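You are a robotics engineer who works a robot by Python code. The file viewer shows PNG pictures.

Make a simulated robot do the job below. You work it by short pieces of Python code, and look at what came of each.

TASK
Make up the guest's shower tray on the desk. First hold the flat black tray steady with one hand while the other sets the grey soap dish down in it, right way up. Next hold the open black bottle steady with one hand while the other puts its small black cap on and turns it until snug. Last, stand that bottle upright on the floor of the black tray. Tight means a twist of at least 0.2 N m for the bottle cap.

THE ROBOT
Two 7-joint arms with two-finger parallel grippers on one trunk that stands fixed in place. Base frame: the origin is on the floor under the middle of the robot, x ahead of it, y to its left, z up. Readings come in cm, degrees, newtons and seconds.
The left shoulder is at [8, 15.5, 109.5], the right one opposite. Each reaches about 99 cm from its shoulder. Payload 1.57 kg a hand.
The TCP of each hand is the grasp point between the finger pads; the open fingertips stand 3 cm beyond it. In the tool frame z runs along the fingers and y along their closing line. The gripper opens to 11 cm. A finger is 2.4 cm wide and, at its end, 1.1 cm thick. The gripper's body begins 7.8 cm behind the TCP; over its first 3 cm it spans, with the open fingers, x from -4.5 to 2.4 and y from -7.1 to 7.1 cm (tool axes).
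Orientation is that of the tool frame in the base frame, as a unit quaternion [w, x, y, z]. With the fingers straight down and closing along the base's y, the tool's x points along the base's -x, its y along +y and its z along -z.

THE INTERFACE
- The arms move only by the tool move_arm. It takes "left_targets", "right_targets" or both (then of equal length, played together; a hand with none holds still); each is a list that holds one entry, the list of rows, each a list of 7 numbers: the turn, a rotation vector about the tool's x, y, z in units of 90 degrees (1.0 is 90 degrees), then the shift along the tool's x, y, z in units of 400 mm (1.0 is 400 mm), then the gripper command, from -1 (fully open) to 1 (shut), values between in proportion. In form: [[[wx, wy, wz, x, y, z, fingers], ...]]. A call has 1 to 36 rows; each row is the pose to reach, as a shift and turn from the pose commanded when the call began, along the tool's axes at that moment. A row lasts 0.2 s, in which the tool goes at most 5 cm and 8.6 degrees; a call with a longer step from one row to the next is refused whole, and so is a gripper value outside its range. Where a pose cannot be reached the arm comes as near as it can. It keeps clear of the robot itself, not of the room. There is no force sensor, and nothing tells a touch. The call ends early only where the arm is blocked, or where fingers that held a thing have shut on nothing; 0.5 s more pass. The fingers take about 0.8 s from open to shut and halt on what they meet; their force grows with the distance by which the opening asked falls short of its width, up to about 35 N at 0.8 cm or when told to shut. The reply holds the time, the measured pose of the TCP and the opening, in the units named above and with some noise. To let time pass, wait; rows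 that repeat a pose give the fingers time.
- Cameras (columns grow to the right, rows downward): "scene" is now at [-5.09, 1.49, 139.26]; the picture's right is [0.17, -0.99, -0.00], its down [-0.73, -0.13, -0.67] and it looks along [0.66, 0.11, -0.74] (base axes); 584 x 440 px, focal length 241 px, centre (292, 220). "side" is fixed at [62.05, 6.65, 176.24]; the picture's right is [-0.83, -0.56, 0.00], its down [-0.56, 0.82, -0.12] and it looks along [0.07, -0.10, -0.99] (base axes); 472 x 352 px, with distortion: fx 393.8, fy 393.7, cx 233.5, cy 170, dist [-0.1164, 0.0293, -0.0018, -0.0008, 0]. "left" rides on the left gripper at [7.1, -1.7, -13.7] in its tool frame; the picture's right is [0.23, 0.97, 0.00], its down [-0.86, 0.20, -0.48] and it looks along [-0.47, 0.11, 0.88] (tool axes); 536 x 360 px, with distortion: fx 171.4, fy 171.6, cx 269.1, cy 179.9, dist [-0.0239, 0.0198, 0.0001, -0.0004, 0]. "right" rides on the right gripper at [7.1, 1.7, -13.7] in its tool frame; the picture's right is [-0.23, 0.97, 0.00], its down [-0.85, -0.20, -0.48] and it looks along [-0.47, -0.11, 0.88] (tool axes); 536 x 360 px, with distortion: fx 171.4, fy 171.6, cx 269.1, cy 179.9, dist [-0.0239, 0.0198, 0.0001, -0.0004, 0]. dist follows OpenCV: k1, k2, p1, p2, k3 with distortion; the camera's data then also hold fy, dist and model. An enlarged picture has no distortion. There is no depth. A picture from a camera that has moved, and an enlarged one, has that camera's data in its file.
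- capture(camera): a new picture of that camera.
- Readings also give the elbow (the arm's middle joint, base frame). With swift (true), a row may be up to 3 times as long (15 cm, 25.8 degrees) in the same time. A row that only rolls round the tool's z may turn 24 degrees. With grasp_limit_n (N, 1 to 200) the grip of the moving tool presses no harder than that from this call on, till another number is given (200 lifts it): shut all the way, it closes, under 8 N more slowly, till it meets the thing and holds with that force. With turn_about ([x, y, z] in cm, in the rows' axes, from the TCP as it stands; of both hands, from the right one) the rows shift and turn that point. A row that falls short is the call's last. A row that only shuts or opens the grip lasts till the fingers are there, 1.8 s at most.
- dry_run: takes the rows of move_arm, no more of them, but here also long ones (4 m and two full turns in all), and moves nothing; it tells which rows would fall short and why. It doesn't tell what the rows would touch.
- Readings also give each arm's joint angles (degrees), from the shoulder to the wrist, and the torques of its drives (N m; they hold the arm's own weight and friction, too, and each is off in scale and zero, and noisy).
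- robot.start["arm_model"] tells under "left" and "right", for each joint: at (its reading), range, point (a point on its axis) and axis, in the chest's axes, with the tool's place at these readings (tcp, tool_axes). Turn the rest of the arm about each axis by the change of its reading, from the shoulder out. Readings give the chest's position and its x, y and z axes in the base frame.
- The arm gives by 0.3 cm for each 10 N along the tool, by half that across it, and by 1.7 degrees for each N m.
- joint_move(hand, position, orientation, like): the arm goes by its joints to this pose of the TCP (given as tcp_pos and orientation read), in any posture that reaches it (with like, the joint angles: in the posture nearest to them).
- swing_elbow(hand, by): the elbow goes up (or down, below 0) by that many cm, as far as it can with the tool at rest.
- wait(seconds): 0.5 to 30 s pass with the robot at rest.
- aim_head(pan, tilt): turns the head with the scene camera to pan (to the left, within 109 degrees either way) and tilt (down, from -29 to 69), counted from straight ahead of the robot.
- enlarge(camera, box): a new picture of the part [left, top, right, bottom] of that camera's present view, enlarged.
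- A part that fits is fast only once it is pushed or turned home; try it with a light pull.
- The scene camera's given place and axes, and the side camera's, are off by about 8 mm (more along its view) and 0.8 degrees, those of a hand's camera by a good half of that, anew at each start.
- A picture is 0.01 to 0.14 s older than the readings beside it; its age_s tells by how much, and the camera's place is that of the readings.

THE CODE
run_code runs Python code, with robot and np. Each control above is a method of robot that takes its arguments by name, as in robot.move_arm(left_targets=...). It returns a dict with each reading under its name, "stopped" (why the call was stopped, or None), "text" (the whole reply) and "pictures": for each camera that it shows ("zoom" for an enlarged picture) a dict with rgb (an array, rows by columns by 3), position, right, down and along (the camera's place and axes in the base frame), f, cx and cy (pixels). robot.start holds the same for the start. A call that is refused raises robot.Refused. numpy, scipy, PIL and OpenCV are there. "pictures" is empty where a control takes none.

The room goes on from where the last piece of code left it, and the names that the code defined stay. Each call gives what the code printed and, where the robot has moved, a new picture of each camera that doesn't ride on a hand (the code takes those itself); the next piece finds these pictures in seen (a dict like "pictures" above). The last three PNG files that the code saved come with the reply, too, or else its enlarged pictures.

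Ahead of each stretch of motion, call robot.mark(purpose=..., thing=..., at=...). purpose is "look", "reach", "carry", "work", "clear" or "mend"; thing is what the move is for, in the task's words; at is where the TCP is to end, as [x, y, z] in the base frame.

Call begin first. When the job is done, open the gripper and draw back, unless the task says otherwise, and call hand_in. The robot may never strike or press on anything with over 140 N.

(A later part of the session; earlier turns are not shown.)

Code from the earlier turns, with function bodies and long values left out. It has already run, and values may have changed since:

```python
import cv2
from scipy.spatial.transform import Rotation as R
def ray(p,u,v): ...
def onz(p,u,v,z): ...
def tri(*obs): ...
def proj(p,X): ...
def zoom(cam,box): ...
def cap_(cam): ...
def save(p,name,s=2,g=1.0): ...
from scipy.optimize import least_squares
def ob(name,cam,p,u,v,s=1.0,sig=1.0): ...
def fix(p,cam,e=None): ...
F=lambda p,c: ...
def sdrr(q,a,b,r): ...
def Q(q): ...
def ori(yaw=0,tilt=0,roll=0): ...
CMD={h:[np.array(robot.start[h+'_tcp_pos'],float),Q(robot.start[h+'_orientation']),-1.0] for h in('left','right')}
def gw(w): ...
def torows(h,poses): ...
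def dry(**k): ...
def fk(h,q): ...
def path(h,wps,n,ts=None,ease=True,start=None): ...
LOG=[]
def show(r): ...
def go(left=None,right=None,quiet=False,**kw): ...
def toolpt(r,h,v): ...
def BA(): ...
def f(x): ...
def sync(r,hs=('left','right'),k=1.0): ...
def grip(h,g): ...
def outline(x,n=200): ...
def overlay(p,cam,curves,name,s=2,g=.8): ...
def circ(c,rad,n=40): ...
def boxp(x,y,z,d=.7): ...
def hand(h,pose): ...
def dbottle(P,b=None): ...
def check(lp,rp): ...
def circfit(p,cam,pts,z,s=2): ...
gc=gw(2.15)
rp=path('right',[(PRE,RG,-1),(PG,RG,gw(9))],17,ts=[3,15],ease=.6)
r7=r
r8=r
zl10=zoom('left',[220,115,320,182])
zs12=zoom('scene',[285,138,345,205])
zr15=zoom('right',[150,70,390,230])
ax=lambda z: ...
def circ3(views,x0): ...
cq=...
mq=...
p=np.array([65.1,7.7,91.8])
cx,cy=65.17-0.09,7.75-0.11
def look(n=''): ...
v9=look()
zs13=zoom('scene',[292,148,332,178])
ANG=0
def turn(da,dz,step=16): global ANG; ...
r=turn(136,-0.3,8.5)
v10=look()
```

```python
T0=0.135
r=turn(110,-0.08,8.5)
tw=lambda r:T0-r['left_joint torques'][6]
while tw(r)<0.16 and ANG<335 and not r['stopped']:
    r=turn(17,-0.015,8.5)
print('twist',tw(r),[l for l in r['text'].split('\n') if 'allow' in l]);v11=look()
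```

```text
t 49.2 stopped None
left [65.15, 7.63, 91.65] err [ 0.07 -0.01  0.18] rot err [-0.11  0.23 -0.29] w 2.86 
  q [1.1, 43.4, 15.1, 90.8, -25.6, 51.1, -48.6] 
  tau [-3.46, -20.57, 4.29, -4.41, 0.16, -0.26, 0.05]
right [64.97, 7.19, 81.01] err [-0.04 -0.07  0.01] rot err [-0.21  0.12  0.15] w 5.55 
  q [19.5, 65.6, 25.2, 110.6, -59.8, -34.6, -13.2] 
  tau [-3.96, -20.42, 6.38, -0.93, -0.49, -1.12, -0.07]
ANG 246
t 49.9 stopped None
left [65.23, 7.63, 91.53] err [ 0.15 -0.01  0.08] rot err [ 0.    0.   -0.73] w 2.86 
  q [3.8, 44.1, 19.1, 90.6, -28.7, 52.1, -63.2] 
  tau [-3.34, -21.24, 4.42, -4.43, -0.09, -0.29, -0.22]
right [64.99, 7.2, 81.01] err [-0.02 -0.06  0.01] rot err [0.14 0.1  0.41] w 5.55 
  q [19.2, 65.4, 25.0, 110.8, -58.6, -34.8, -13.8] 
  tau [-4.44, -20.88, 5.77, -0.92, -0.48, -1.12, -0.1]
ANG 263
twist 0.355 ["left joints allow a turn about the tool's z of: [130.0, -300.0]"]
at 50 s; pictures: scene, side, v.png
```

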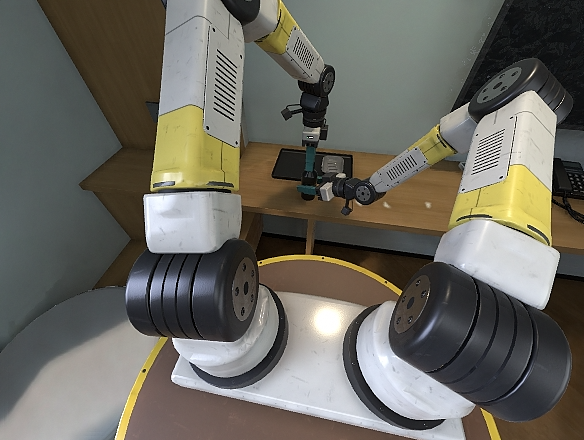

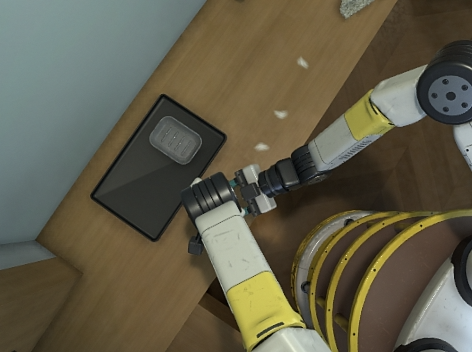

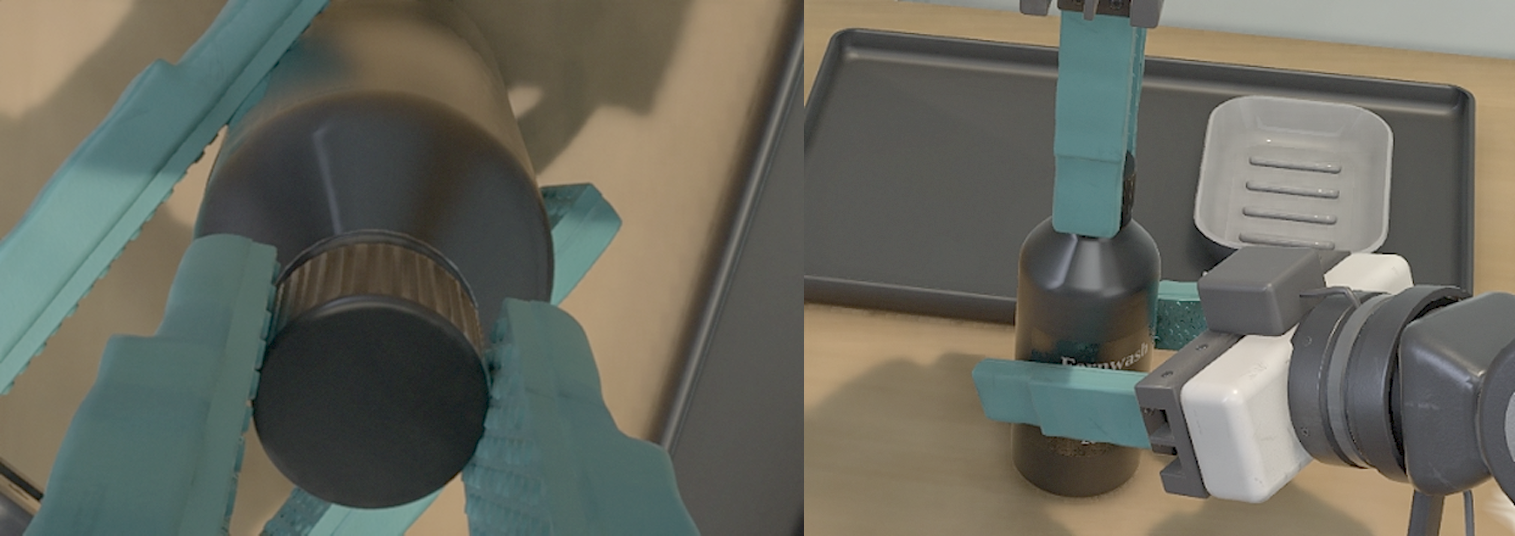

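```python
r=robot.wait(seconds=0.5);show(r);print('twist',tw(r))
print([x['left_joint torques'][6] for x in LOG])
v12=look()
save(np.vstack([v[0]['rgb'][140:260,160:350] for v in(v9,v10,v11,v12)]),'a.png',2.5,.5)
```

```text
t 50.4 stopped None
left [65.21, 7.62, 91.53] err [ 0.13 -0.02  0.08] rot err [-0.08  0.08 -0.73] w 2.86 
  q [3.8, 44.1, 19.0, 90.6, -28.7, 52.1, -63.0] 
  tau [-4.03, -21.3, 4.13, -4.33, -0.03, -0.19, -0.1]
right [64.99, 7.2, 81.01] err [-0.02 -0.06  0.01] rot err [0.24 0.   0.28] w 5.55 
  q [19.3, 65.5, 25.0, 110.8, -58.7, -34.8, -13.8] 
  tau [-3.71, -20.21, 5.84, -1.29, -0.52, -1.15, -0.11]
twist 0.23500000000000001
[0.16, 0.12, 0.23, 0.17, 0.14, 0.16, 0.16, 0.26, 0.21, 0.21, 0.11, 0.15, 0.15, 0.12, 0.12, 0.13, 0.11, 0.08, 0.05, -0.22]
at 50 s; pictures: scene, side, v.png, a.png
```

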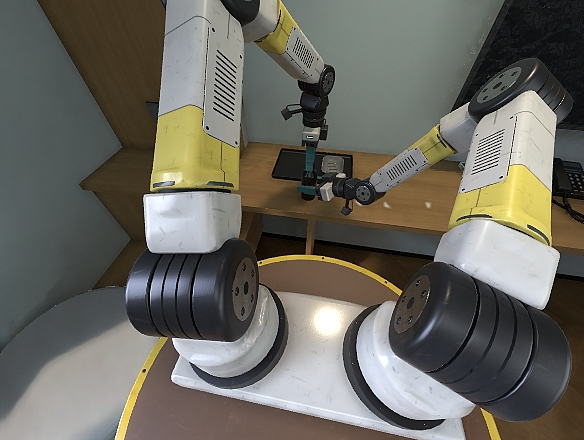

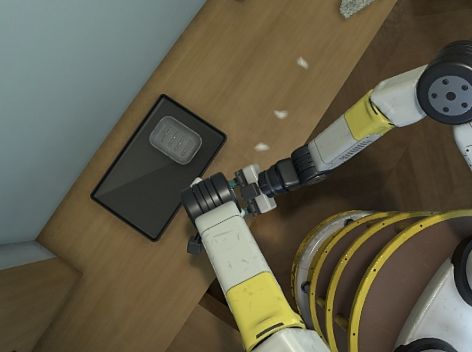

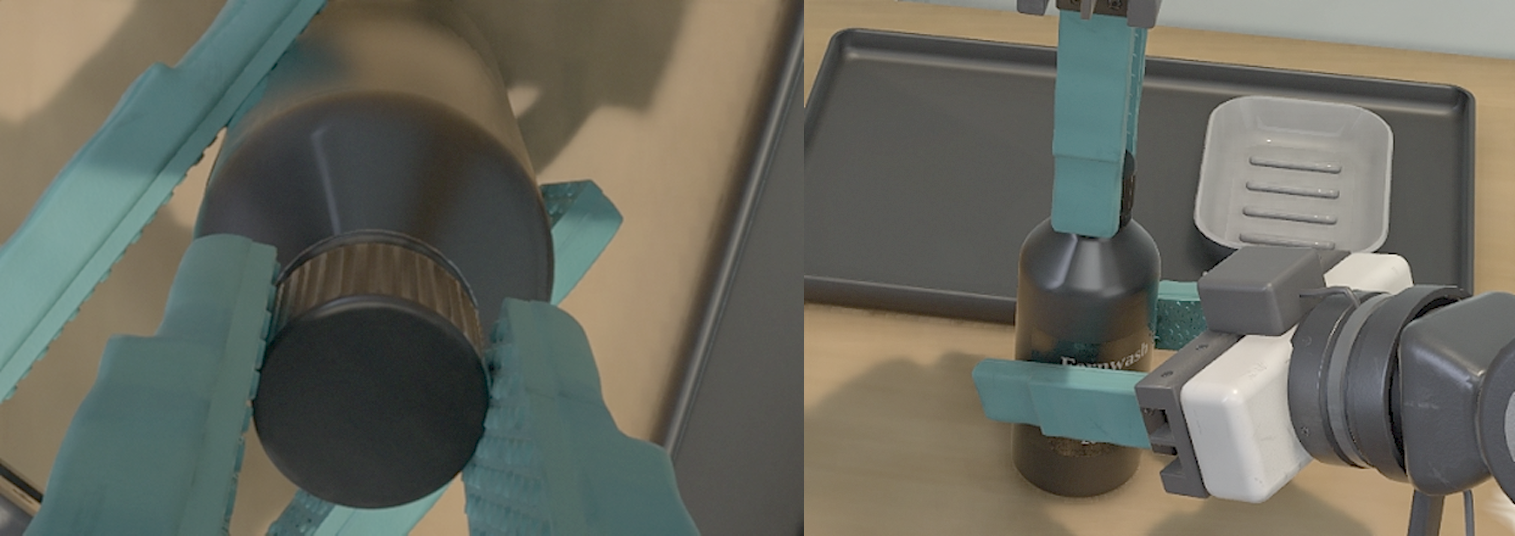

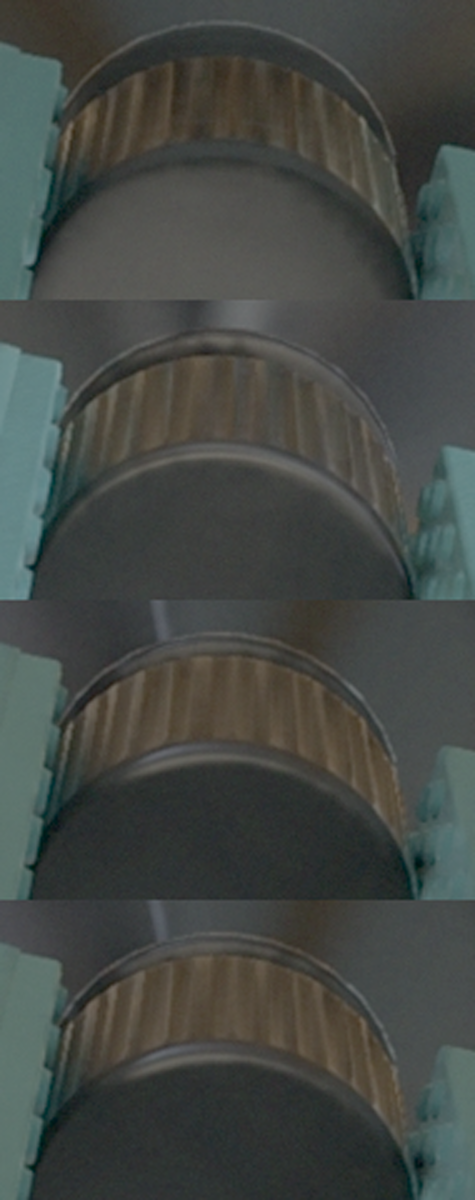

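```python
r=turn(8,0,4);print('twist',tw(r))
v13=look()
save(np.vstack([v[0]['rgb'][140:260,160:350] for v in(v12,v13)]),'a.png',2.5,.5)
zr16=zoom('right',[150,70,390,230]);save(np.hstack([zr15['rgb'],zr16['rgb']]),'c.png',1.3,.6)
```

```text
t 51.0 stopped None
left [65.01, 7.62, 91.6] err [-0.07 -0.02  0.14] rot err [-0.38  0.28 -1.18] w 2.86 
  q [4.7, 44.1, 20.6, 91.0, -30.4, 52.1, -69.4] 
  tau [-4.17, -20.31, 4.47, -4.28, -0.07, -0.13, -0.3]
right [64.97, 7.18, 81.02] err [-0.04 -0.08  0.02] rot err [ 0.43 -0.28  0.27] w 5.55 
  q [19.3, 65.5, 24.9, 110.9, -58.5, -35.2, -14.2] 
  tau [-3.97, -20.42, 5.52, -1.89, -0.39, -0.99, -0.08]
ANG 271
twist 0.435
at 51 s; pictures: scene, side, v.png, a.png, c.png
```

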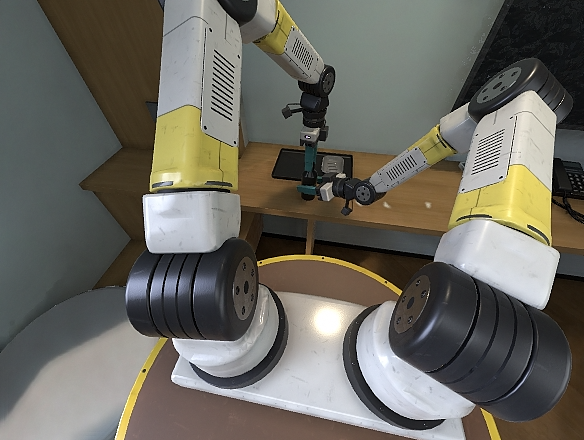

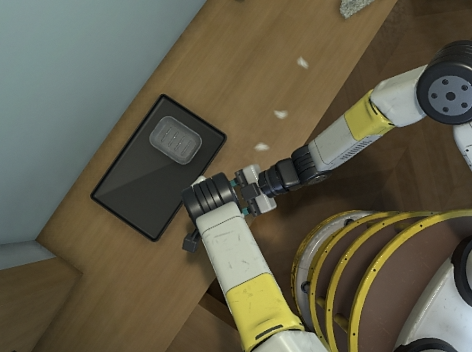

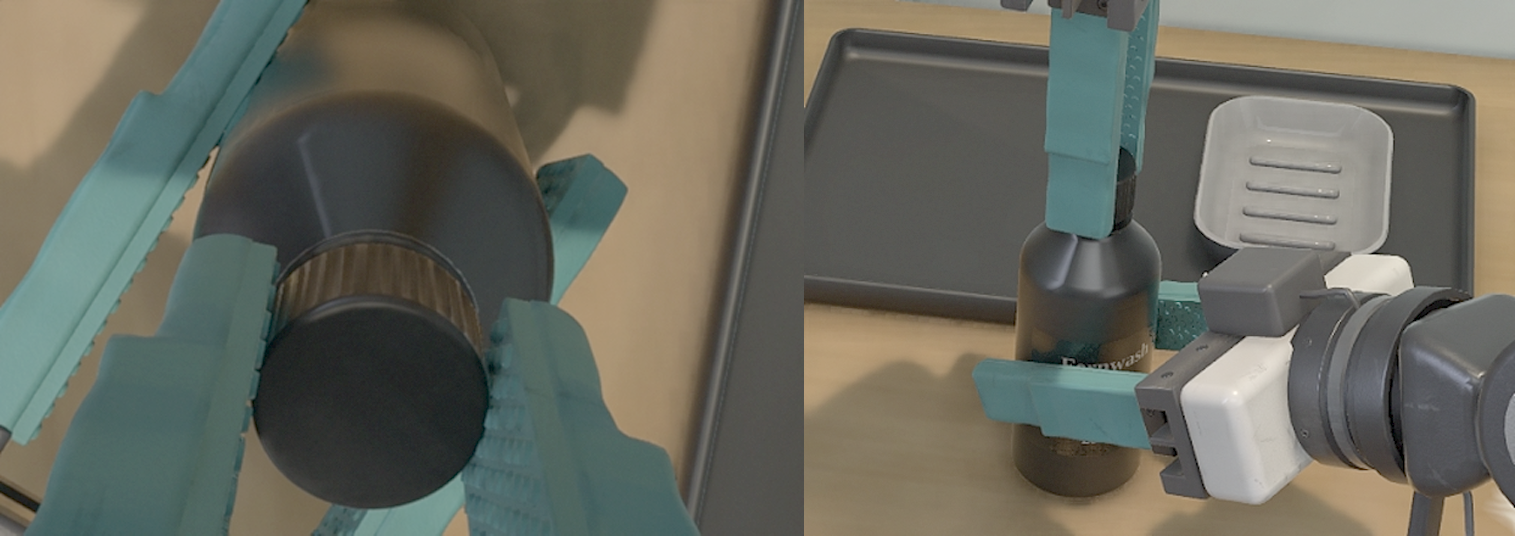

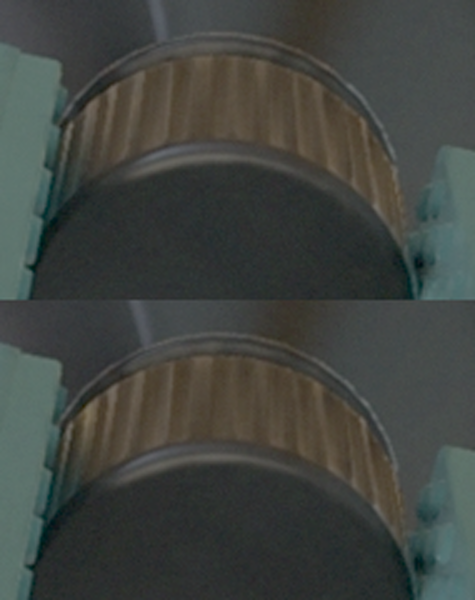

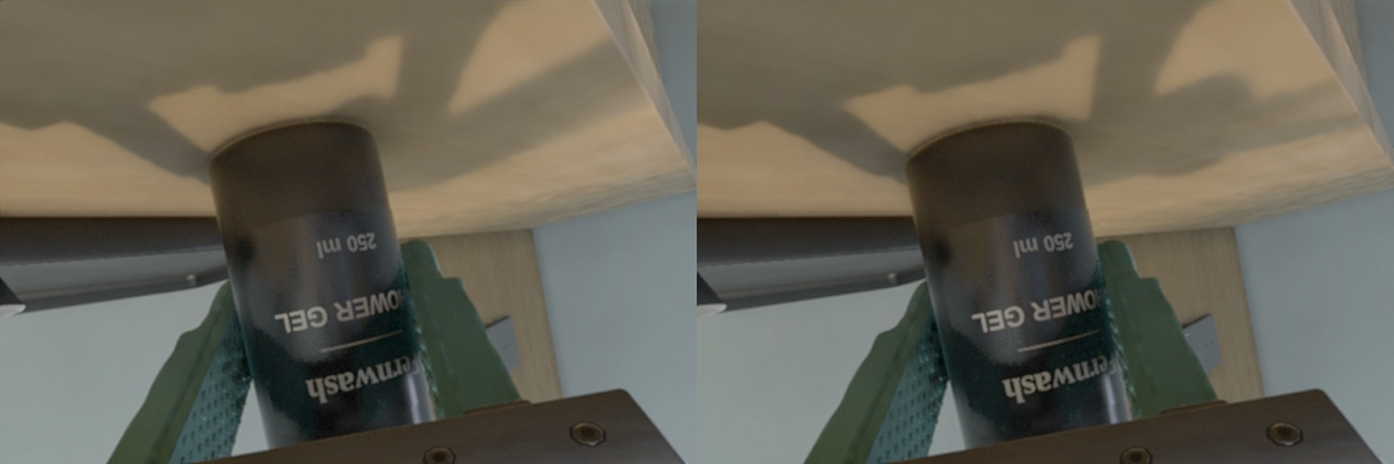

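```python
robot.mark(purpose='clear',thing='small black cap',at=[58,26,105])
r=go(left=grip('left',gw(6.5)),quiet=True);print(r['left_gripper_width'],r['left_joint torques'])
assert r['left_gripper_width']>5.5
rl=CMD['left'][1]
r=go(left=path('left',[([65,7.9,96],rl,gw(8)),([62,16,102],rl,-1),([58,26,105],rl,-1)],11,ts=[6,15,25]))
zs14=zoom('scene',[290,150,335,205]);save(zs14,'a.png',1.5,.55)
RP=ori(43,65);gb=CMD['right'][2]
rp=path('right',[([65.6,7.6,83.6],ori(57.5,65),gb),([73,11,85.4],ori(51,65),gb),([82.4,13.5,84.4],ori(43.5,65),gb),([83.3,13.65,82.3],RP,gb),([83.3,13.65,81.38],RP,gb)],19,ts=[4,11,19,23.5,27])
check(None,rp);d=dry(right=rp)
```

```text
6.44 [-2.58, -22.66, 4.17, -4.82, -0.08, -0.17, 0.12]
Traceback (most recent call last):
  File "code36", line 6, in <module>
    r=go(left=path('left',[([65,7.9,96],rl,gw(8)),([62,16,102],rl,-1),([58,26,105],rl,-1)],11,ts=[6,15,25]))
  File "code9", line 21, in go
    r=robot.move_arm(**{h+'_targets':[torows(h,v)] for h,v in k.items()},**kw)
Refused: row 6 steps farther than a row can; nothing moved
at 52 s; pictures: scene, side
```

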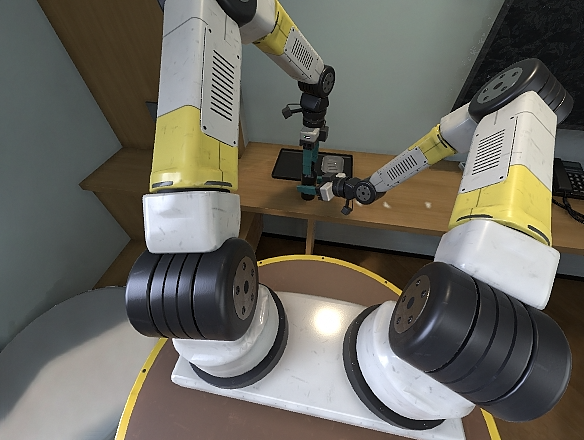

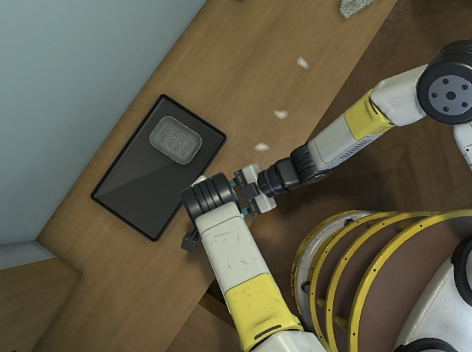

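```python
r=go(left=path('left',[([65,7.9,96],rl,gw(8)),([62,16,102],rl,-1),([58,26,105],rl,-1)],13,ts=[5,15,26]))
zs14=zoom('scene',[290,150,335,205]);save(zs14,'a.png',1.5,.55)
RP=ori(43,65);gb=CMD['right'][2]
rp=path('right',[([65.6,7.6,83.6],ori(57.5,65),gb),([73,11,85.4],ori(51,65),gb),([82.4,13.5,84.4],ori(43.5,65),gb),([83.3,13.65,82.3],RP,gb),([83.3,13.65,81.38],RP,gb)],19,ts=[4,11,19,23.5,27])
check(None,rp);d=dry(right=rp)
```

```text
t 54.8 stopped None
left [57.87, 25.98, 104.88] err [-0.13 -0.02 -0.12] rot err [-0.23  0.1  -0.29] w 10.94 
  q [27.8, 22.6, 25.5, 98.7, -21.4, 61.3, -94.4] 
  tau [-2.32, -17.79, 3.05, -5.71, -0.07, 0.0, 0.18]
right [64.95, 7.29, 80.95] err [-0.06  0.03 -0.05] rot err [-0.32  0.17 -0.02] w 5.55 
  q [19.4, 65.5, 25.2, 110.4, -59.9, -34.3, -13.1] 
  tau [-3.46, -20.28, 5.36, -1.38, -0.18, -1.23, -0.02]
[ 58.  26. 105.] [65.01  7.27 81.3 ] bottle 19.1 -0.7  minz 102.0 77.6  hands 23.9  step 0.0 0.0
[ 58.  26. 105.] [65.04  7.28 81.68] bottle 19.1 -0.7  minz 102.0 78.0  hands 23.6  step 0.0 0.1
[ 58.  26. 105.] [65.12  7.33 82.2 ] bottle 19.1 -0.7  minz 102.0 78.5  hands 23.2  step 0.0 0.1
[ 58.  26. 105.] [65.28  7.42 82.87] bottle 19.1 -0.8  minz 102.0 79.2  hands 22.5  step 0.0 0.1
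[ 58.  26. 105.] [65.57  7.59 83.56] bottle 19.1 -1.0  minz 102.0 79.9  hands 21.9  step 0.0 0.2
[ 58.  26. 105.] [66.48  8.06 84.2 ] bottle 19.1 -1.5  minz 102.0 80.5  hands 21.1  step 0.0 1.5
[ 58.  26. 105.] [68.64  9.13 84.86] bottle 19.1 -2.5  minz 102.0 81.2  hands 19.7  step 0.0 1.9
[ 58.  26. 105.] [71.59 10.46 85.33] bottle 19.1 -1.6  minz 102.0 81.7  hands 18.1  step 0.0 2.1
[ 58.  26. 105.] [74.57 11.5  85.37] bottle 19.1 -1.8  minz 102.0 81.7  hands 17.1  step 0.0 2.3
[ 58.  26. 105.] [78.12 12.48 85.14] bottle 19.1 -0.6  minz 102.0 81.5  hands 17.1  step 0.0 2.3
[ 58.  26. 105.] [81.15 13.23 84.76] bottle 19.1 1.0  minz 102.0 81.1  hands 17.5  step 0.0 2.3
[ 58.  26. 105.] [82.53 13.52 84.29] bottle 19.1 1.3  minz 102.0 80.6  hands 17.8  step 0.0 1.8
[ 58.  26. 105.] [83.07 13.61 83.32] bottle 19.1 1.5  minz 102.0 79.7  hands 18.4  step 0.0 0.2
[ 58.  26. 105.] [83.29 13.65 82.45] bottle 19.1 1.5  minz 102.0 78.8  hands 19.0  step 0.0 0.2
[ 58.  26. 105.] [83.3  13.65 82.  ] bottle 19.1 1.3  minz 102.0 78.3  hands 19.2  step 0.0 0.0
[ 58.  26. 105.] [83.3  13.65 81.72] bottle 19.1 1.3  minz 102.0 78.1  hands 19.4  step 0.0 0.0
[ 58.  26. 105.] [83.3  13.65 81.55] bottle 19.1 1.3  minz 102.0 77.9  hands 19.5  step 0.0 0.0
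[ 58.  26. 105.] [83.3  13.65 81.45] bottle 19.1 1.3  minz 102.0 77.8  hands 19.6  step 0.0 0.0
[ 58.  26. 105.] [83.3  13.65 81.38] bottle 19.1 1.3  minz 102.0 77.7  hands 19.6  step 0.0 0.0
every row is in reach
at 55 s; pictures: scene, side, a.png
```

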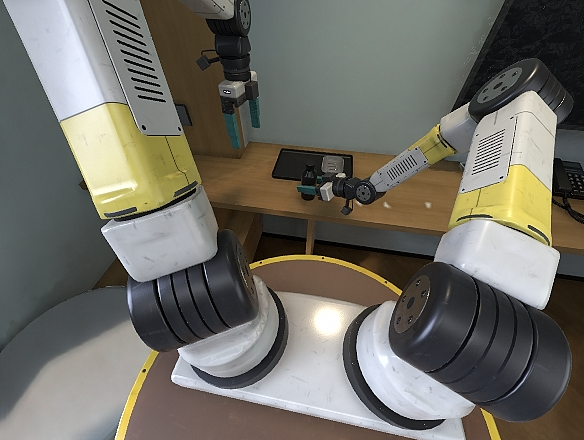

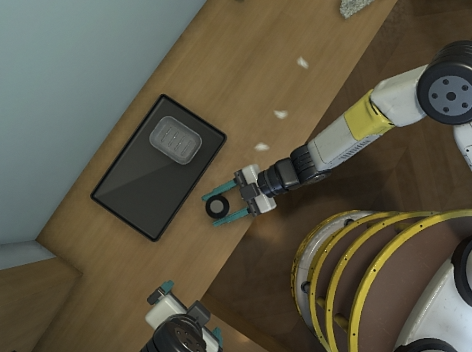

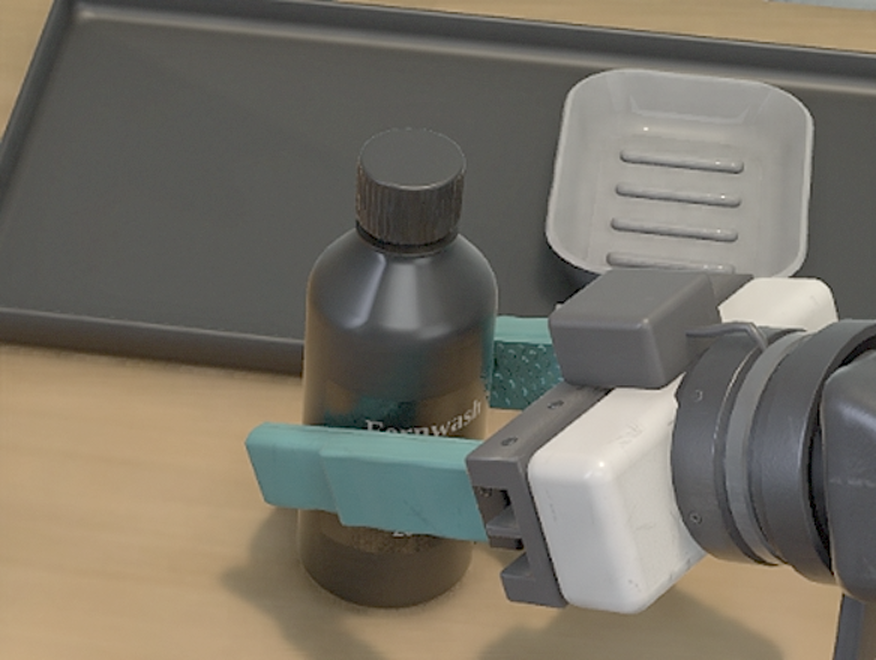

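```python
robot.mark(purpose='carry',thing='black bottle onto the floor of the black tray',at=[83.3,13.65,81.38])
r=go(right=rp)
zr17=zoom('right',[150,70,390,230]);save(np.hstack([zr15['rgb'],zr17['rgb']]),'c.png',1.3,.5)
save(zoom('scene',[268,125,368,200]),'a.png',1.7,.55);save(zoom('left',[120,20,420,220]),'b.png',1.7,.6)
```

```text
t 58.8 stopped None
left [57.88, 25.98, 104.86] err [-0.12 -0.02 -0.14] rot err [-0.23  0.1  -0.29] w 10.94 
  q [27.7, 22.5, 25.5, 98.8, -21.4, 61.3, -94.4] 
  tau [-2.15, -17.26, 2.98, -6.25, -0.08, -0.06, 0.17]
right [83.3, 13.69, 81.33] err [ 0.    0.04 -0.05] rot err [-0.12  0.06  0.1 ] w 5.55 
  q [4.8, 76.0, 26.0, 76.2, -44.7, -21.3, -7.1] 
  tau [-3.74, -23.87, 4.78, -3.1, 0.0, -0.87, -0.01]
at 59 s; pictures: scene, side, c.png, a.png, b.png
```

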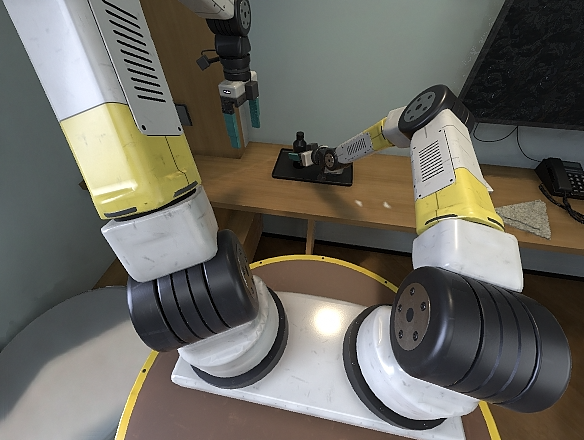

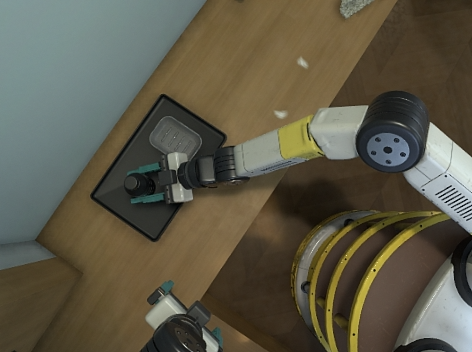

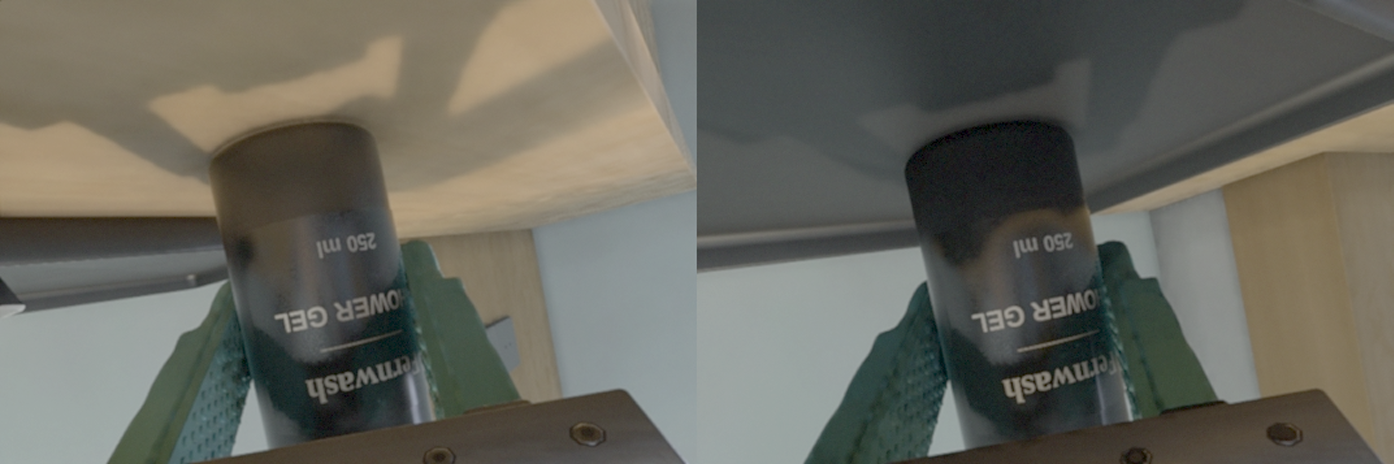

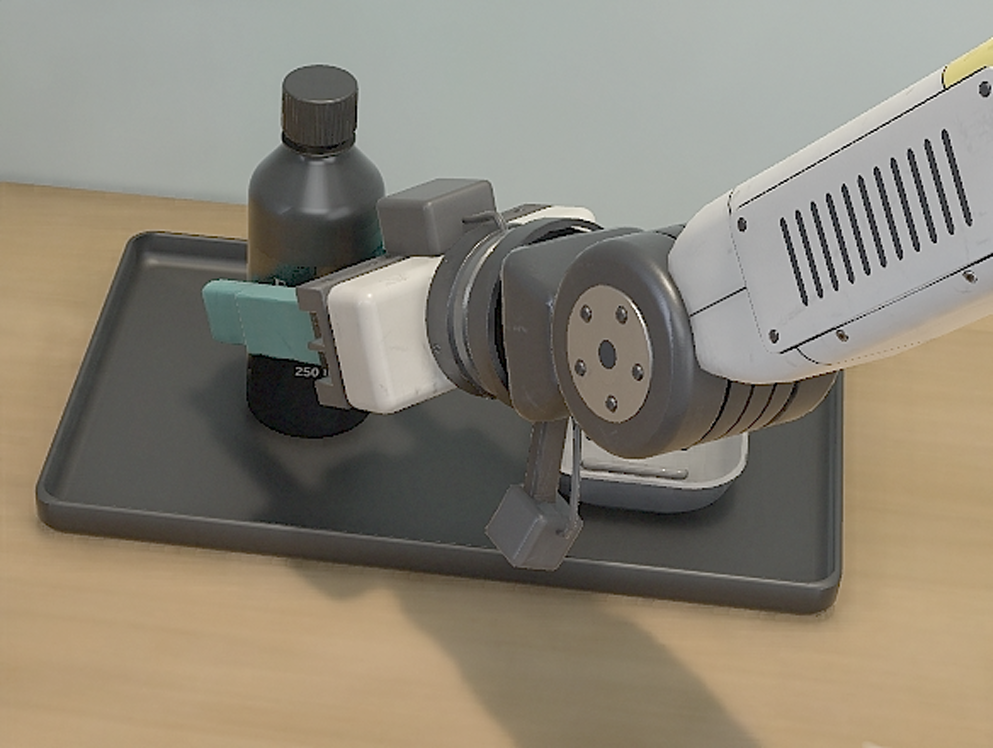

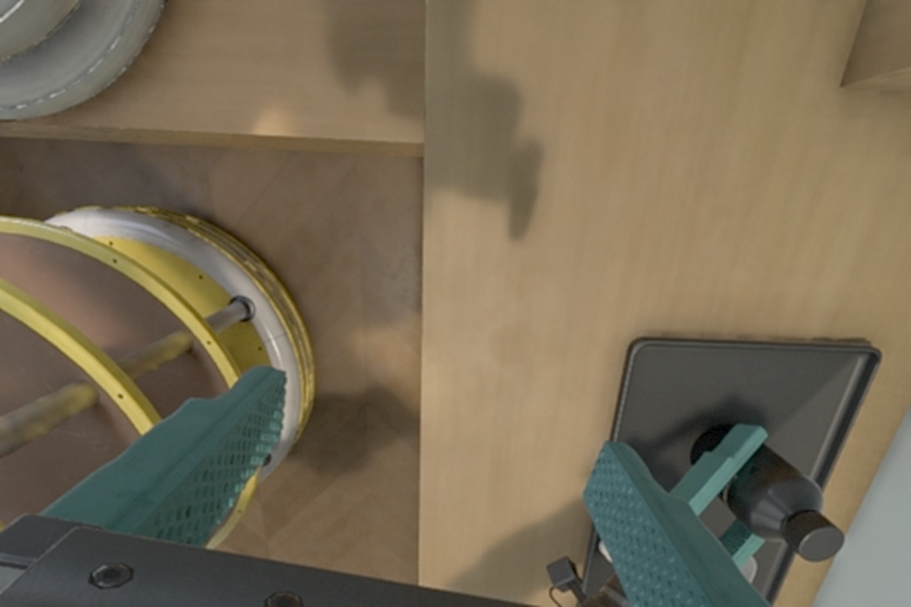

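```python
p0=CMD['right'][0].copy();zt=RP.apply([0,0,1]);pe=p0-24*zt+[0,-2,5]
robot.mark(purpose='clear',thing='black bottle',at=[float(v) for v in pe])
r=go(right=grip('right',-1),quiet=True);print(r['right_gripper_width'])
assert r['right_gripper_width']>10
r=go(right=path('right',[(p0-9*zt,RP,-1),(pe,RP,-1)],13))
save(zoom('scene',[268,125,368,200]),'a.png',1.7,.55);save(zoom('side',[70,85,260,250]),'b.png',2,.6);save(zoom('right',[170,90,350,210]),'c.png',1.7,.6)
```

```text
10.99
t 63.9 stopped None
left [57.89, 25.93, 104.87] err [-0.11 -0.07 -0.13] rot err [-0.23  0.1  -0.29] w 10.94 
  q [27.7, 22.7, 25.5, 98.6, -21.5, 61.4, -94.3] 
  tau [-2.06, -17.9, 3.1, -5.88, -0.06, -0.11, 0.15]
right [67.38, -3.19, 96.47] err [-0.01 -0.01 -0.05] rot err [-0.03  0.09  0.04] w 10.99 
  q [27.5, 40.9, 28.7, 121.5, -51.1, -31.4, -3.2] 
  tau [-2.8, -17.46, 4.3, -3.07, -0.11, -1.03, -0.03]
at 64 s; pictures: scene, side, a.png, b.png, c.png
```

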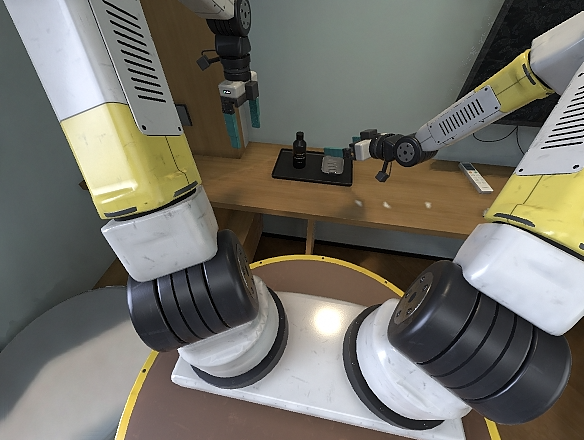

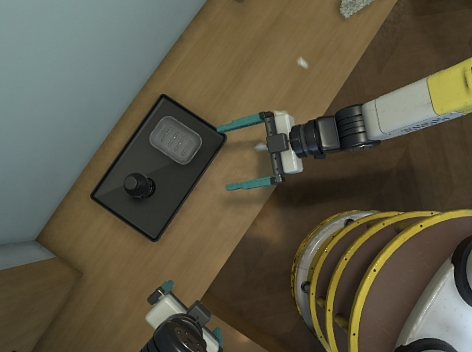

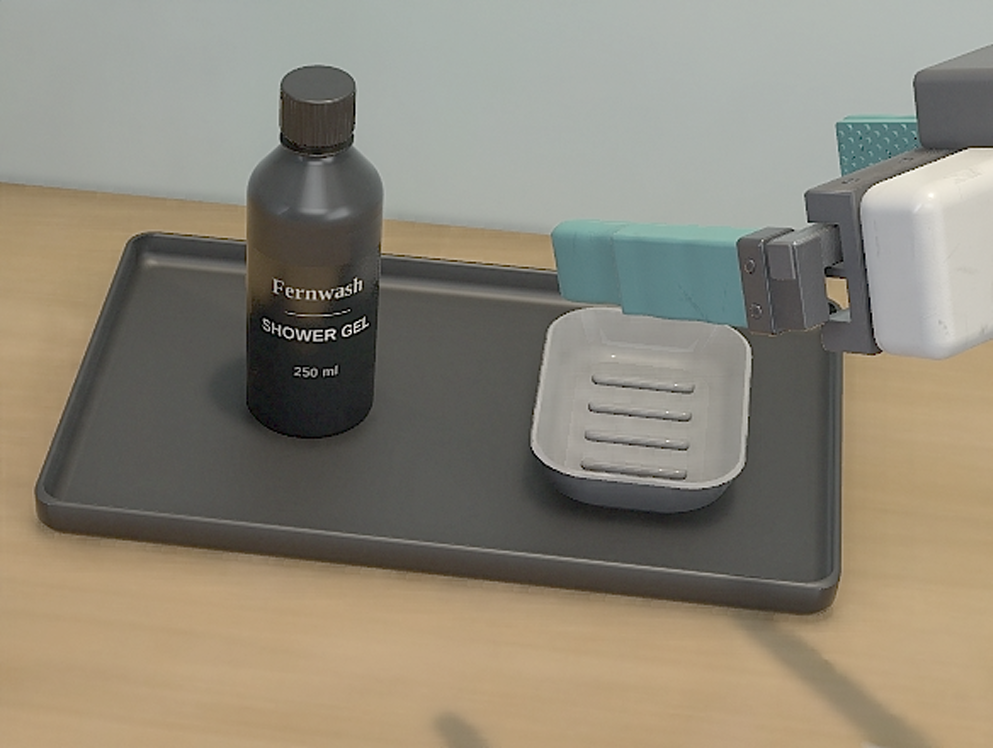

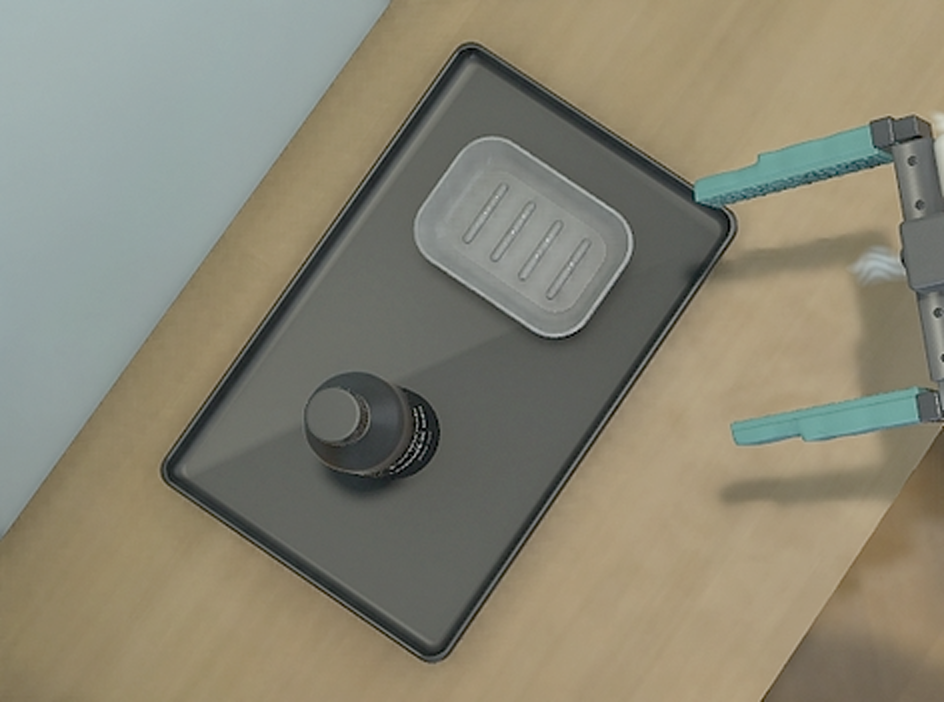

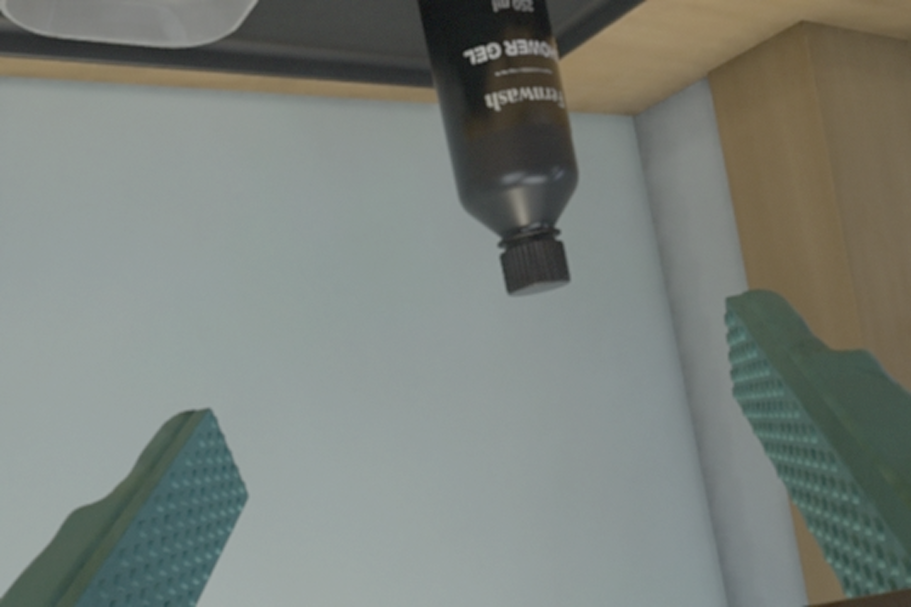

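Request:
hand_in()

```text
Handed in.
```

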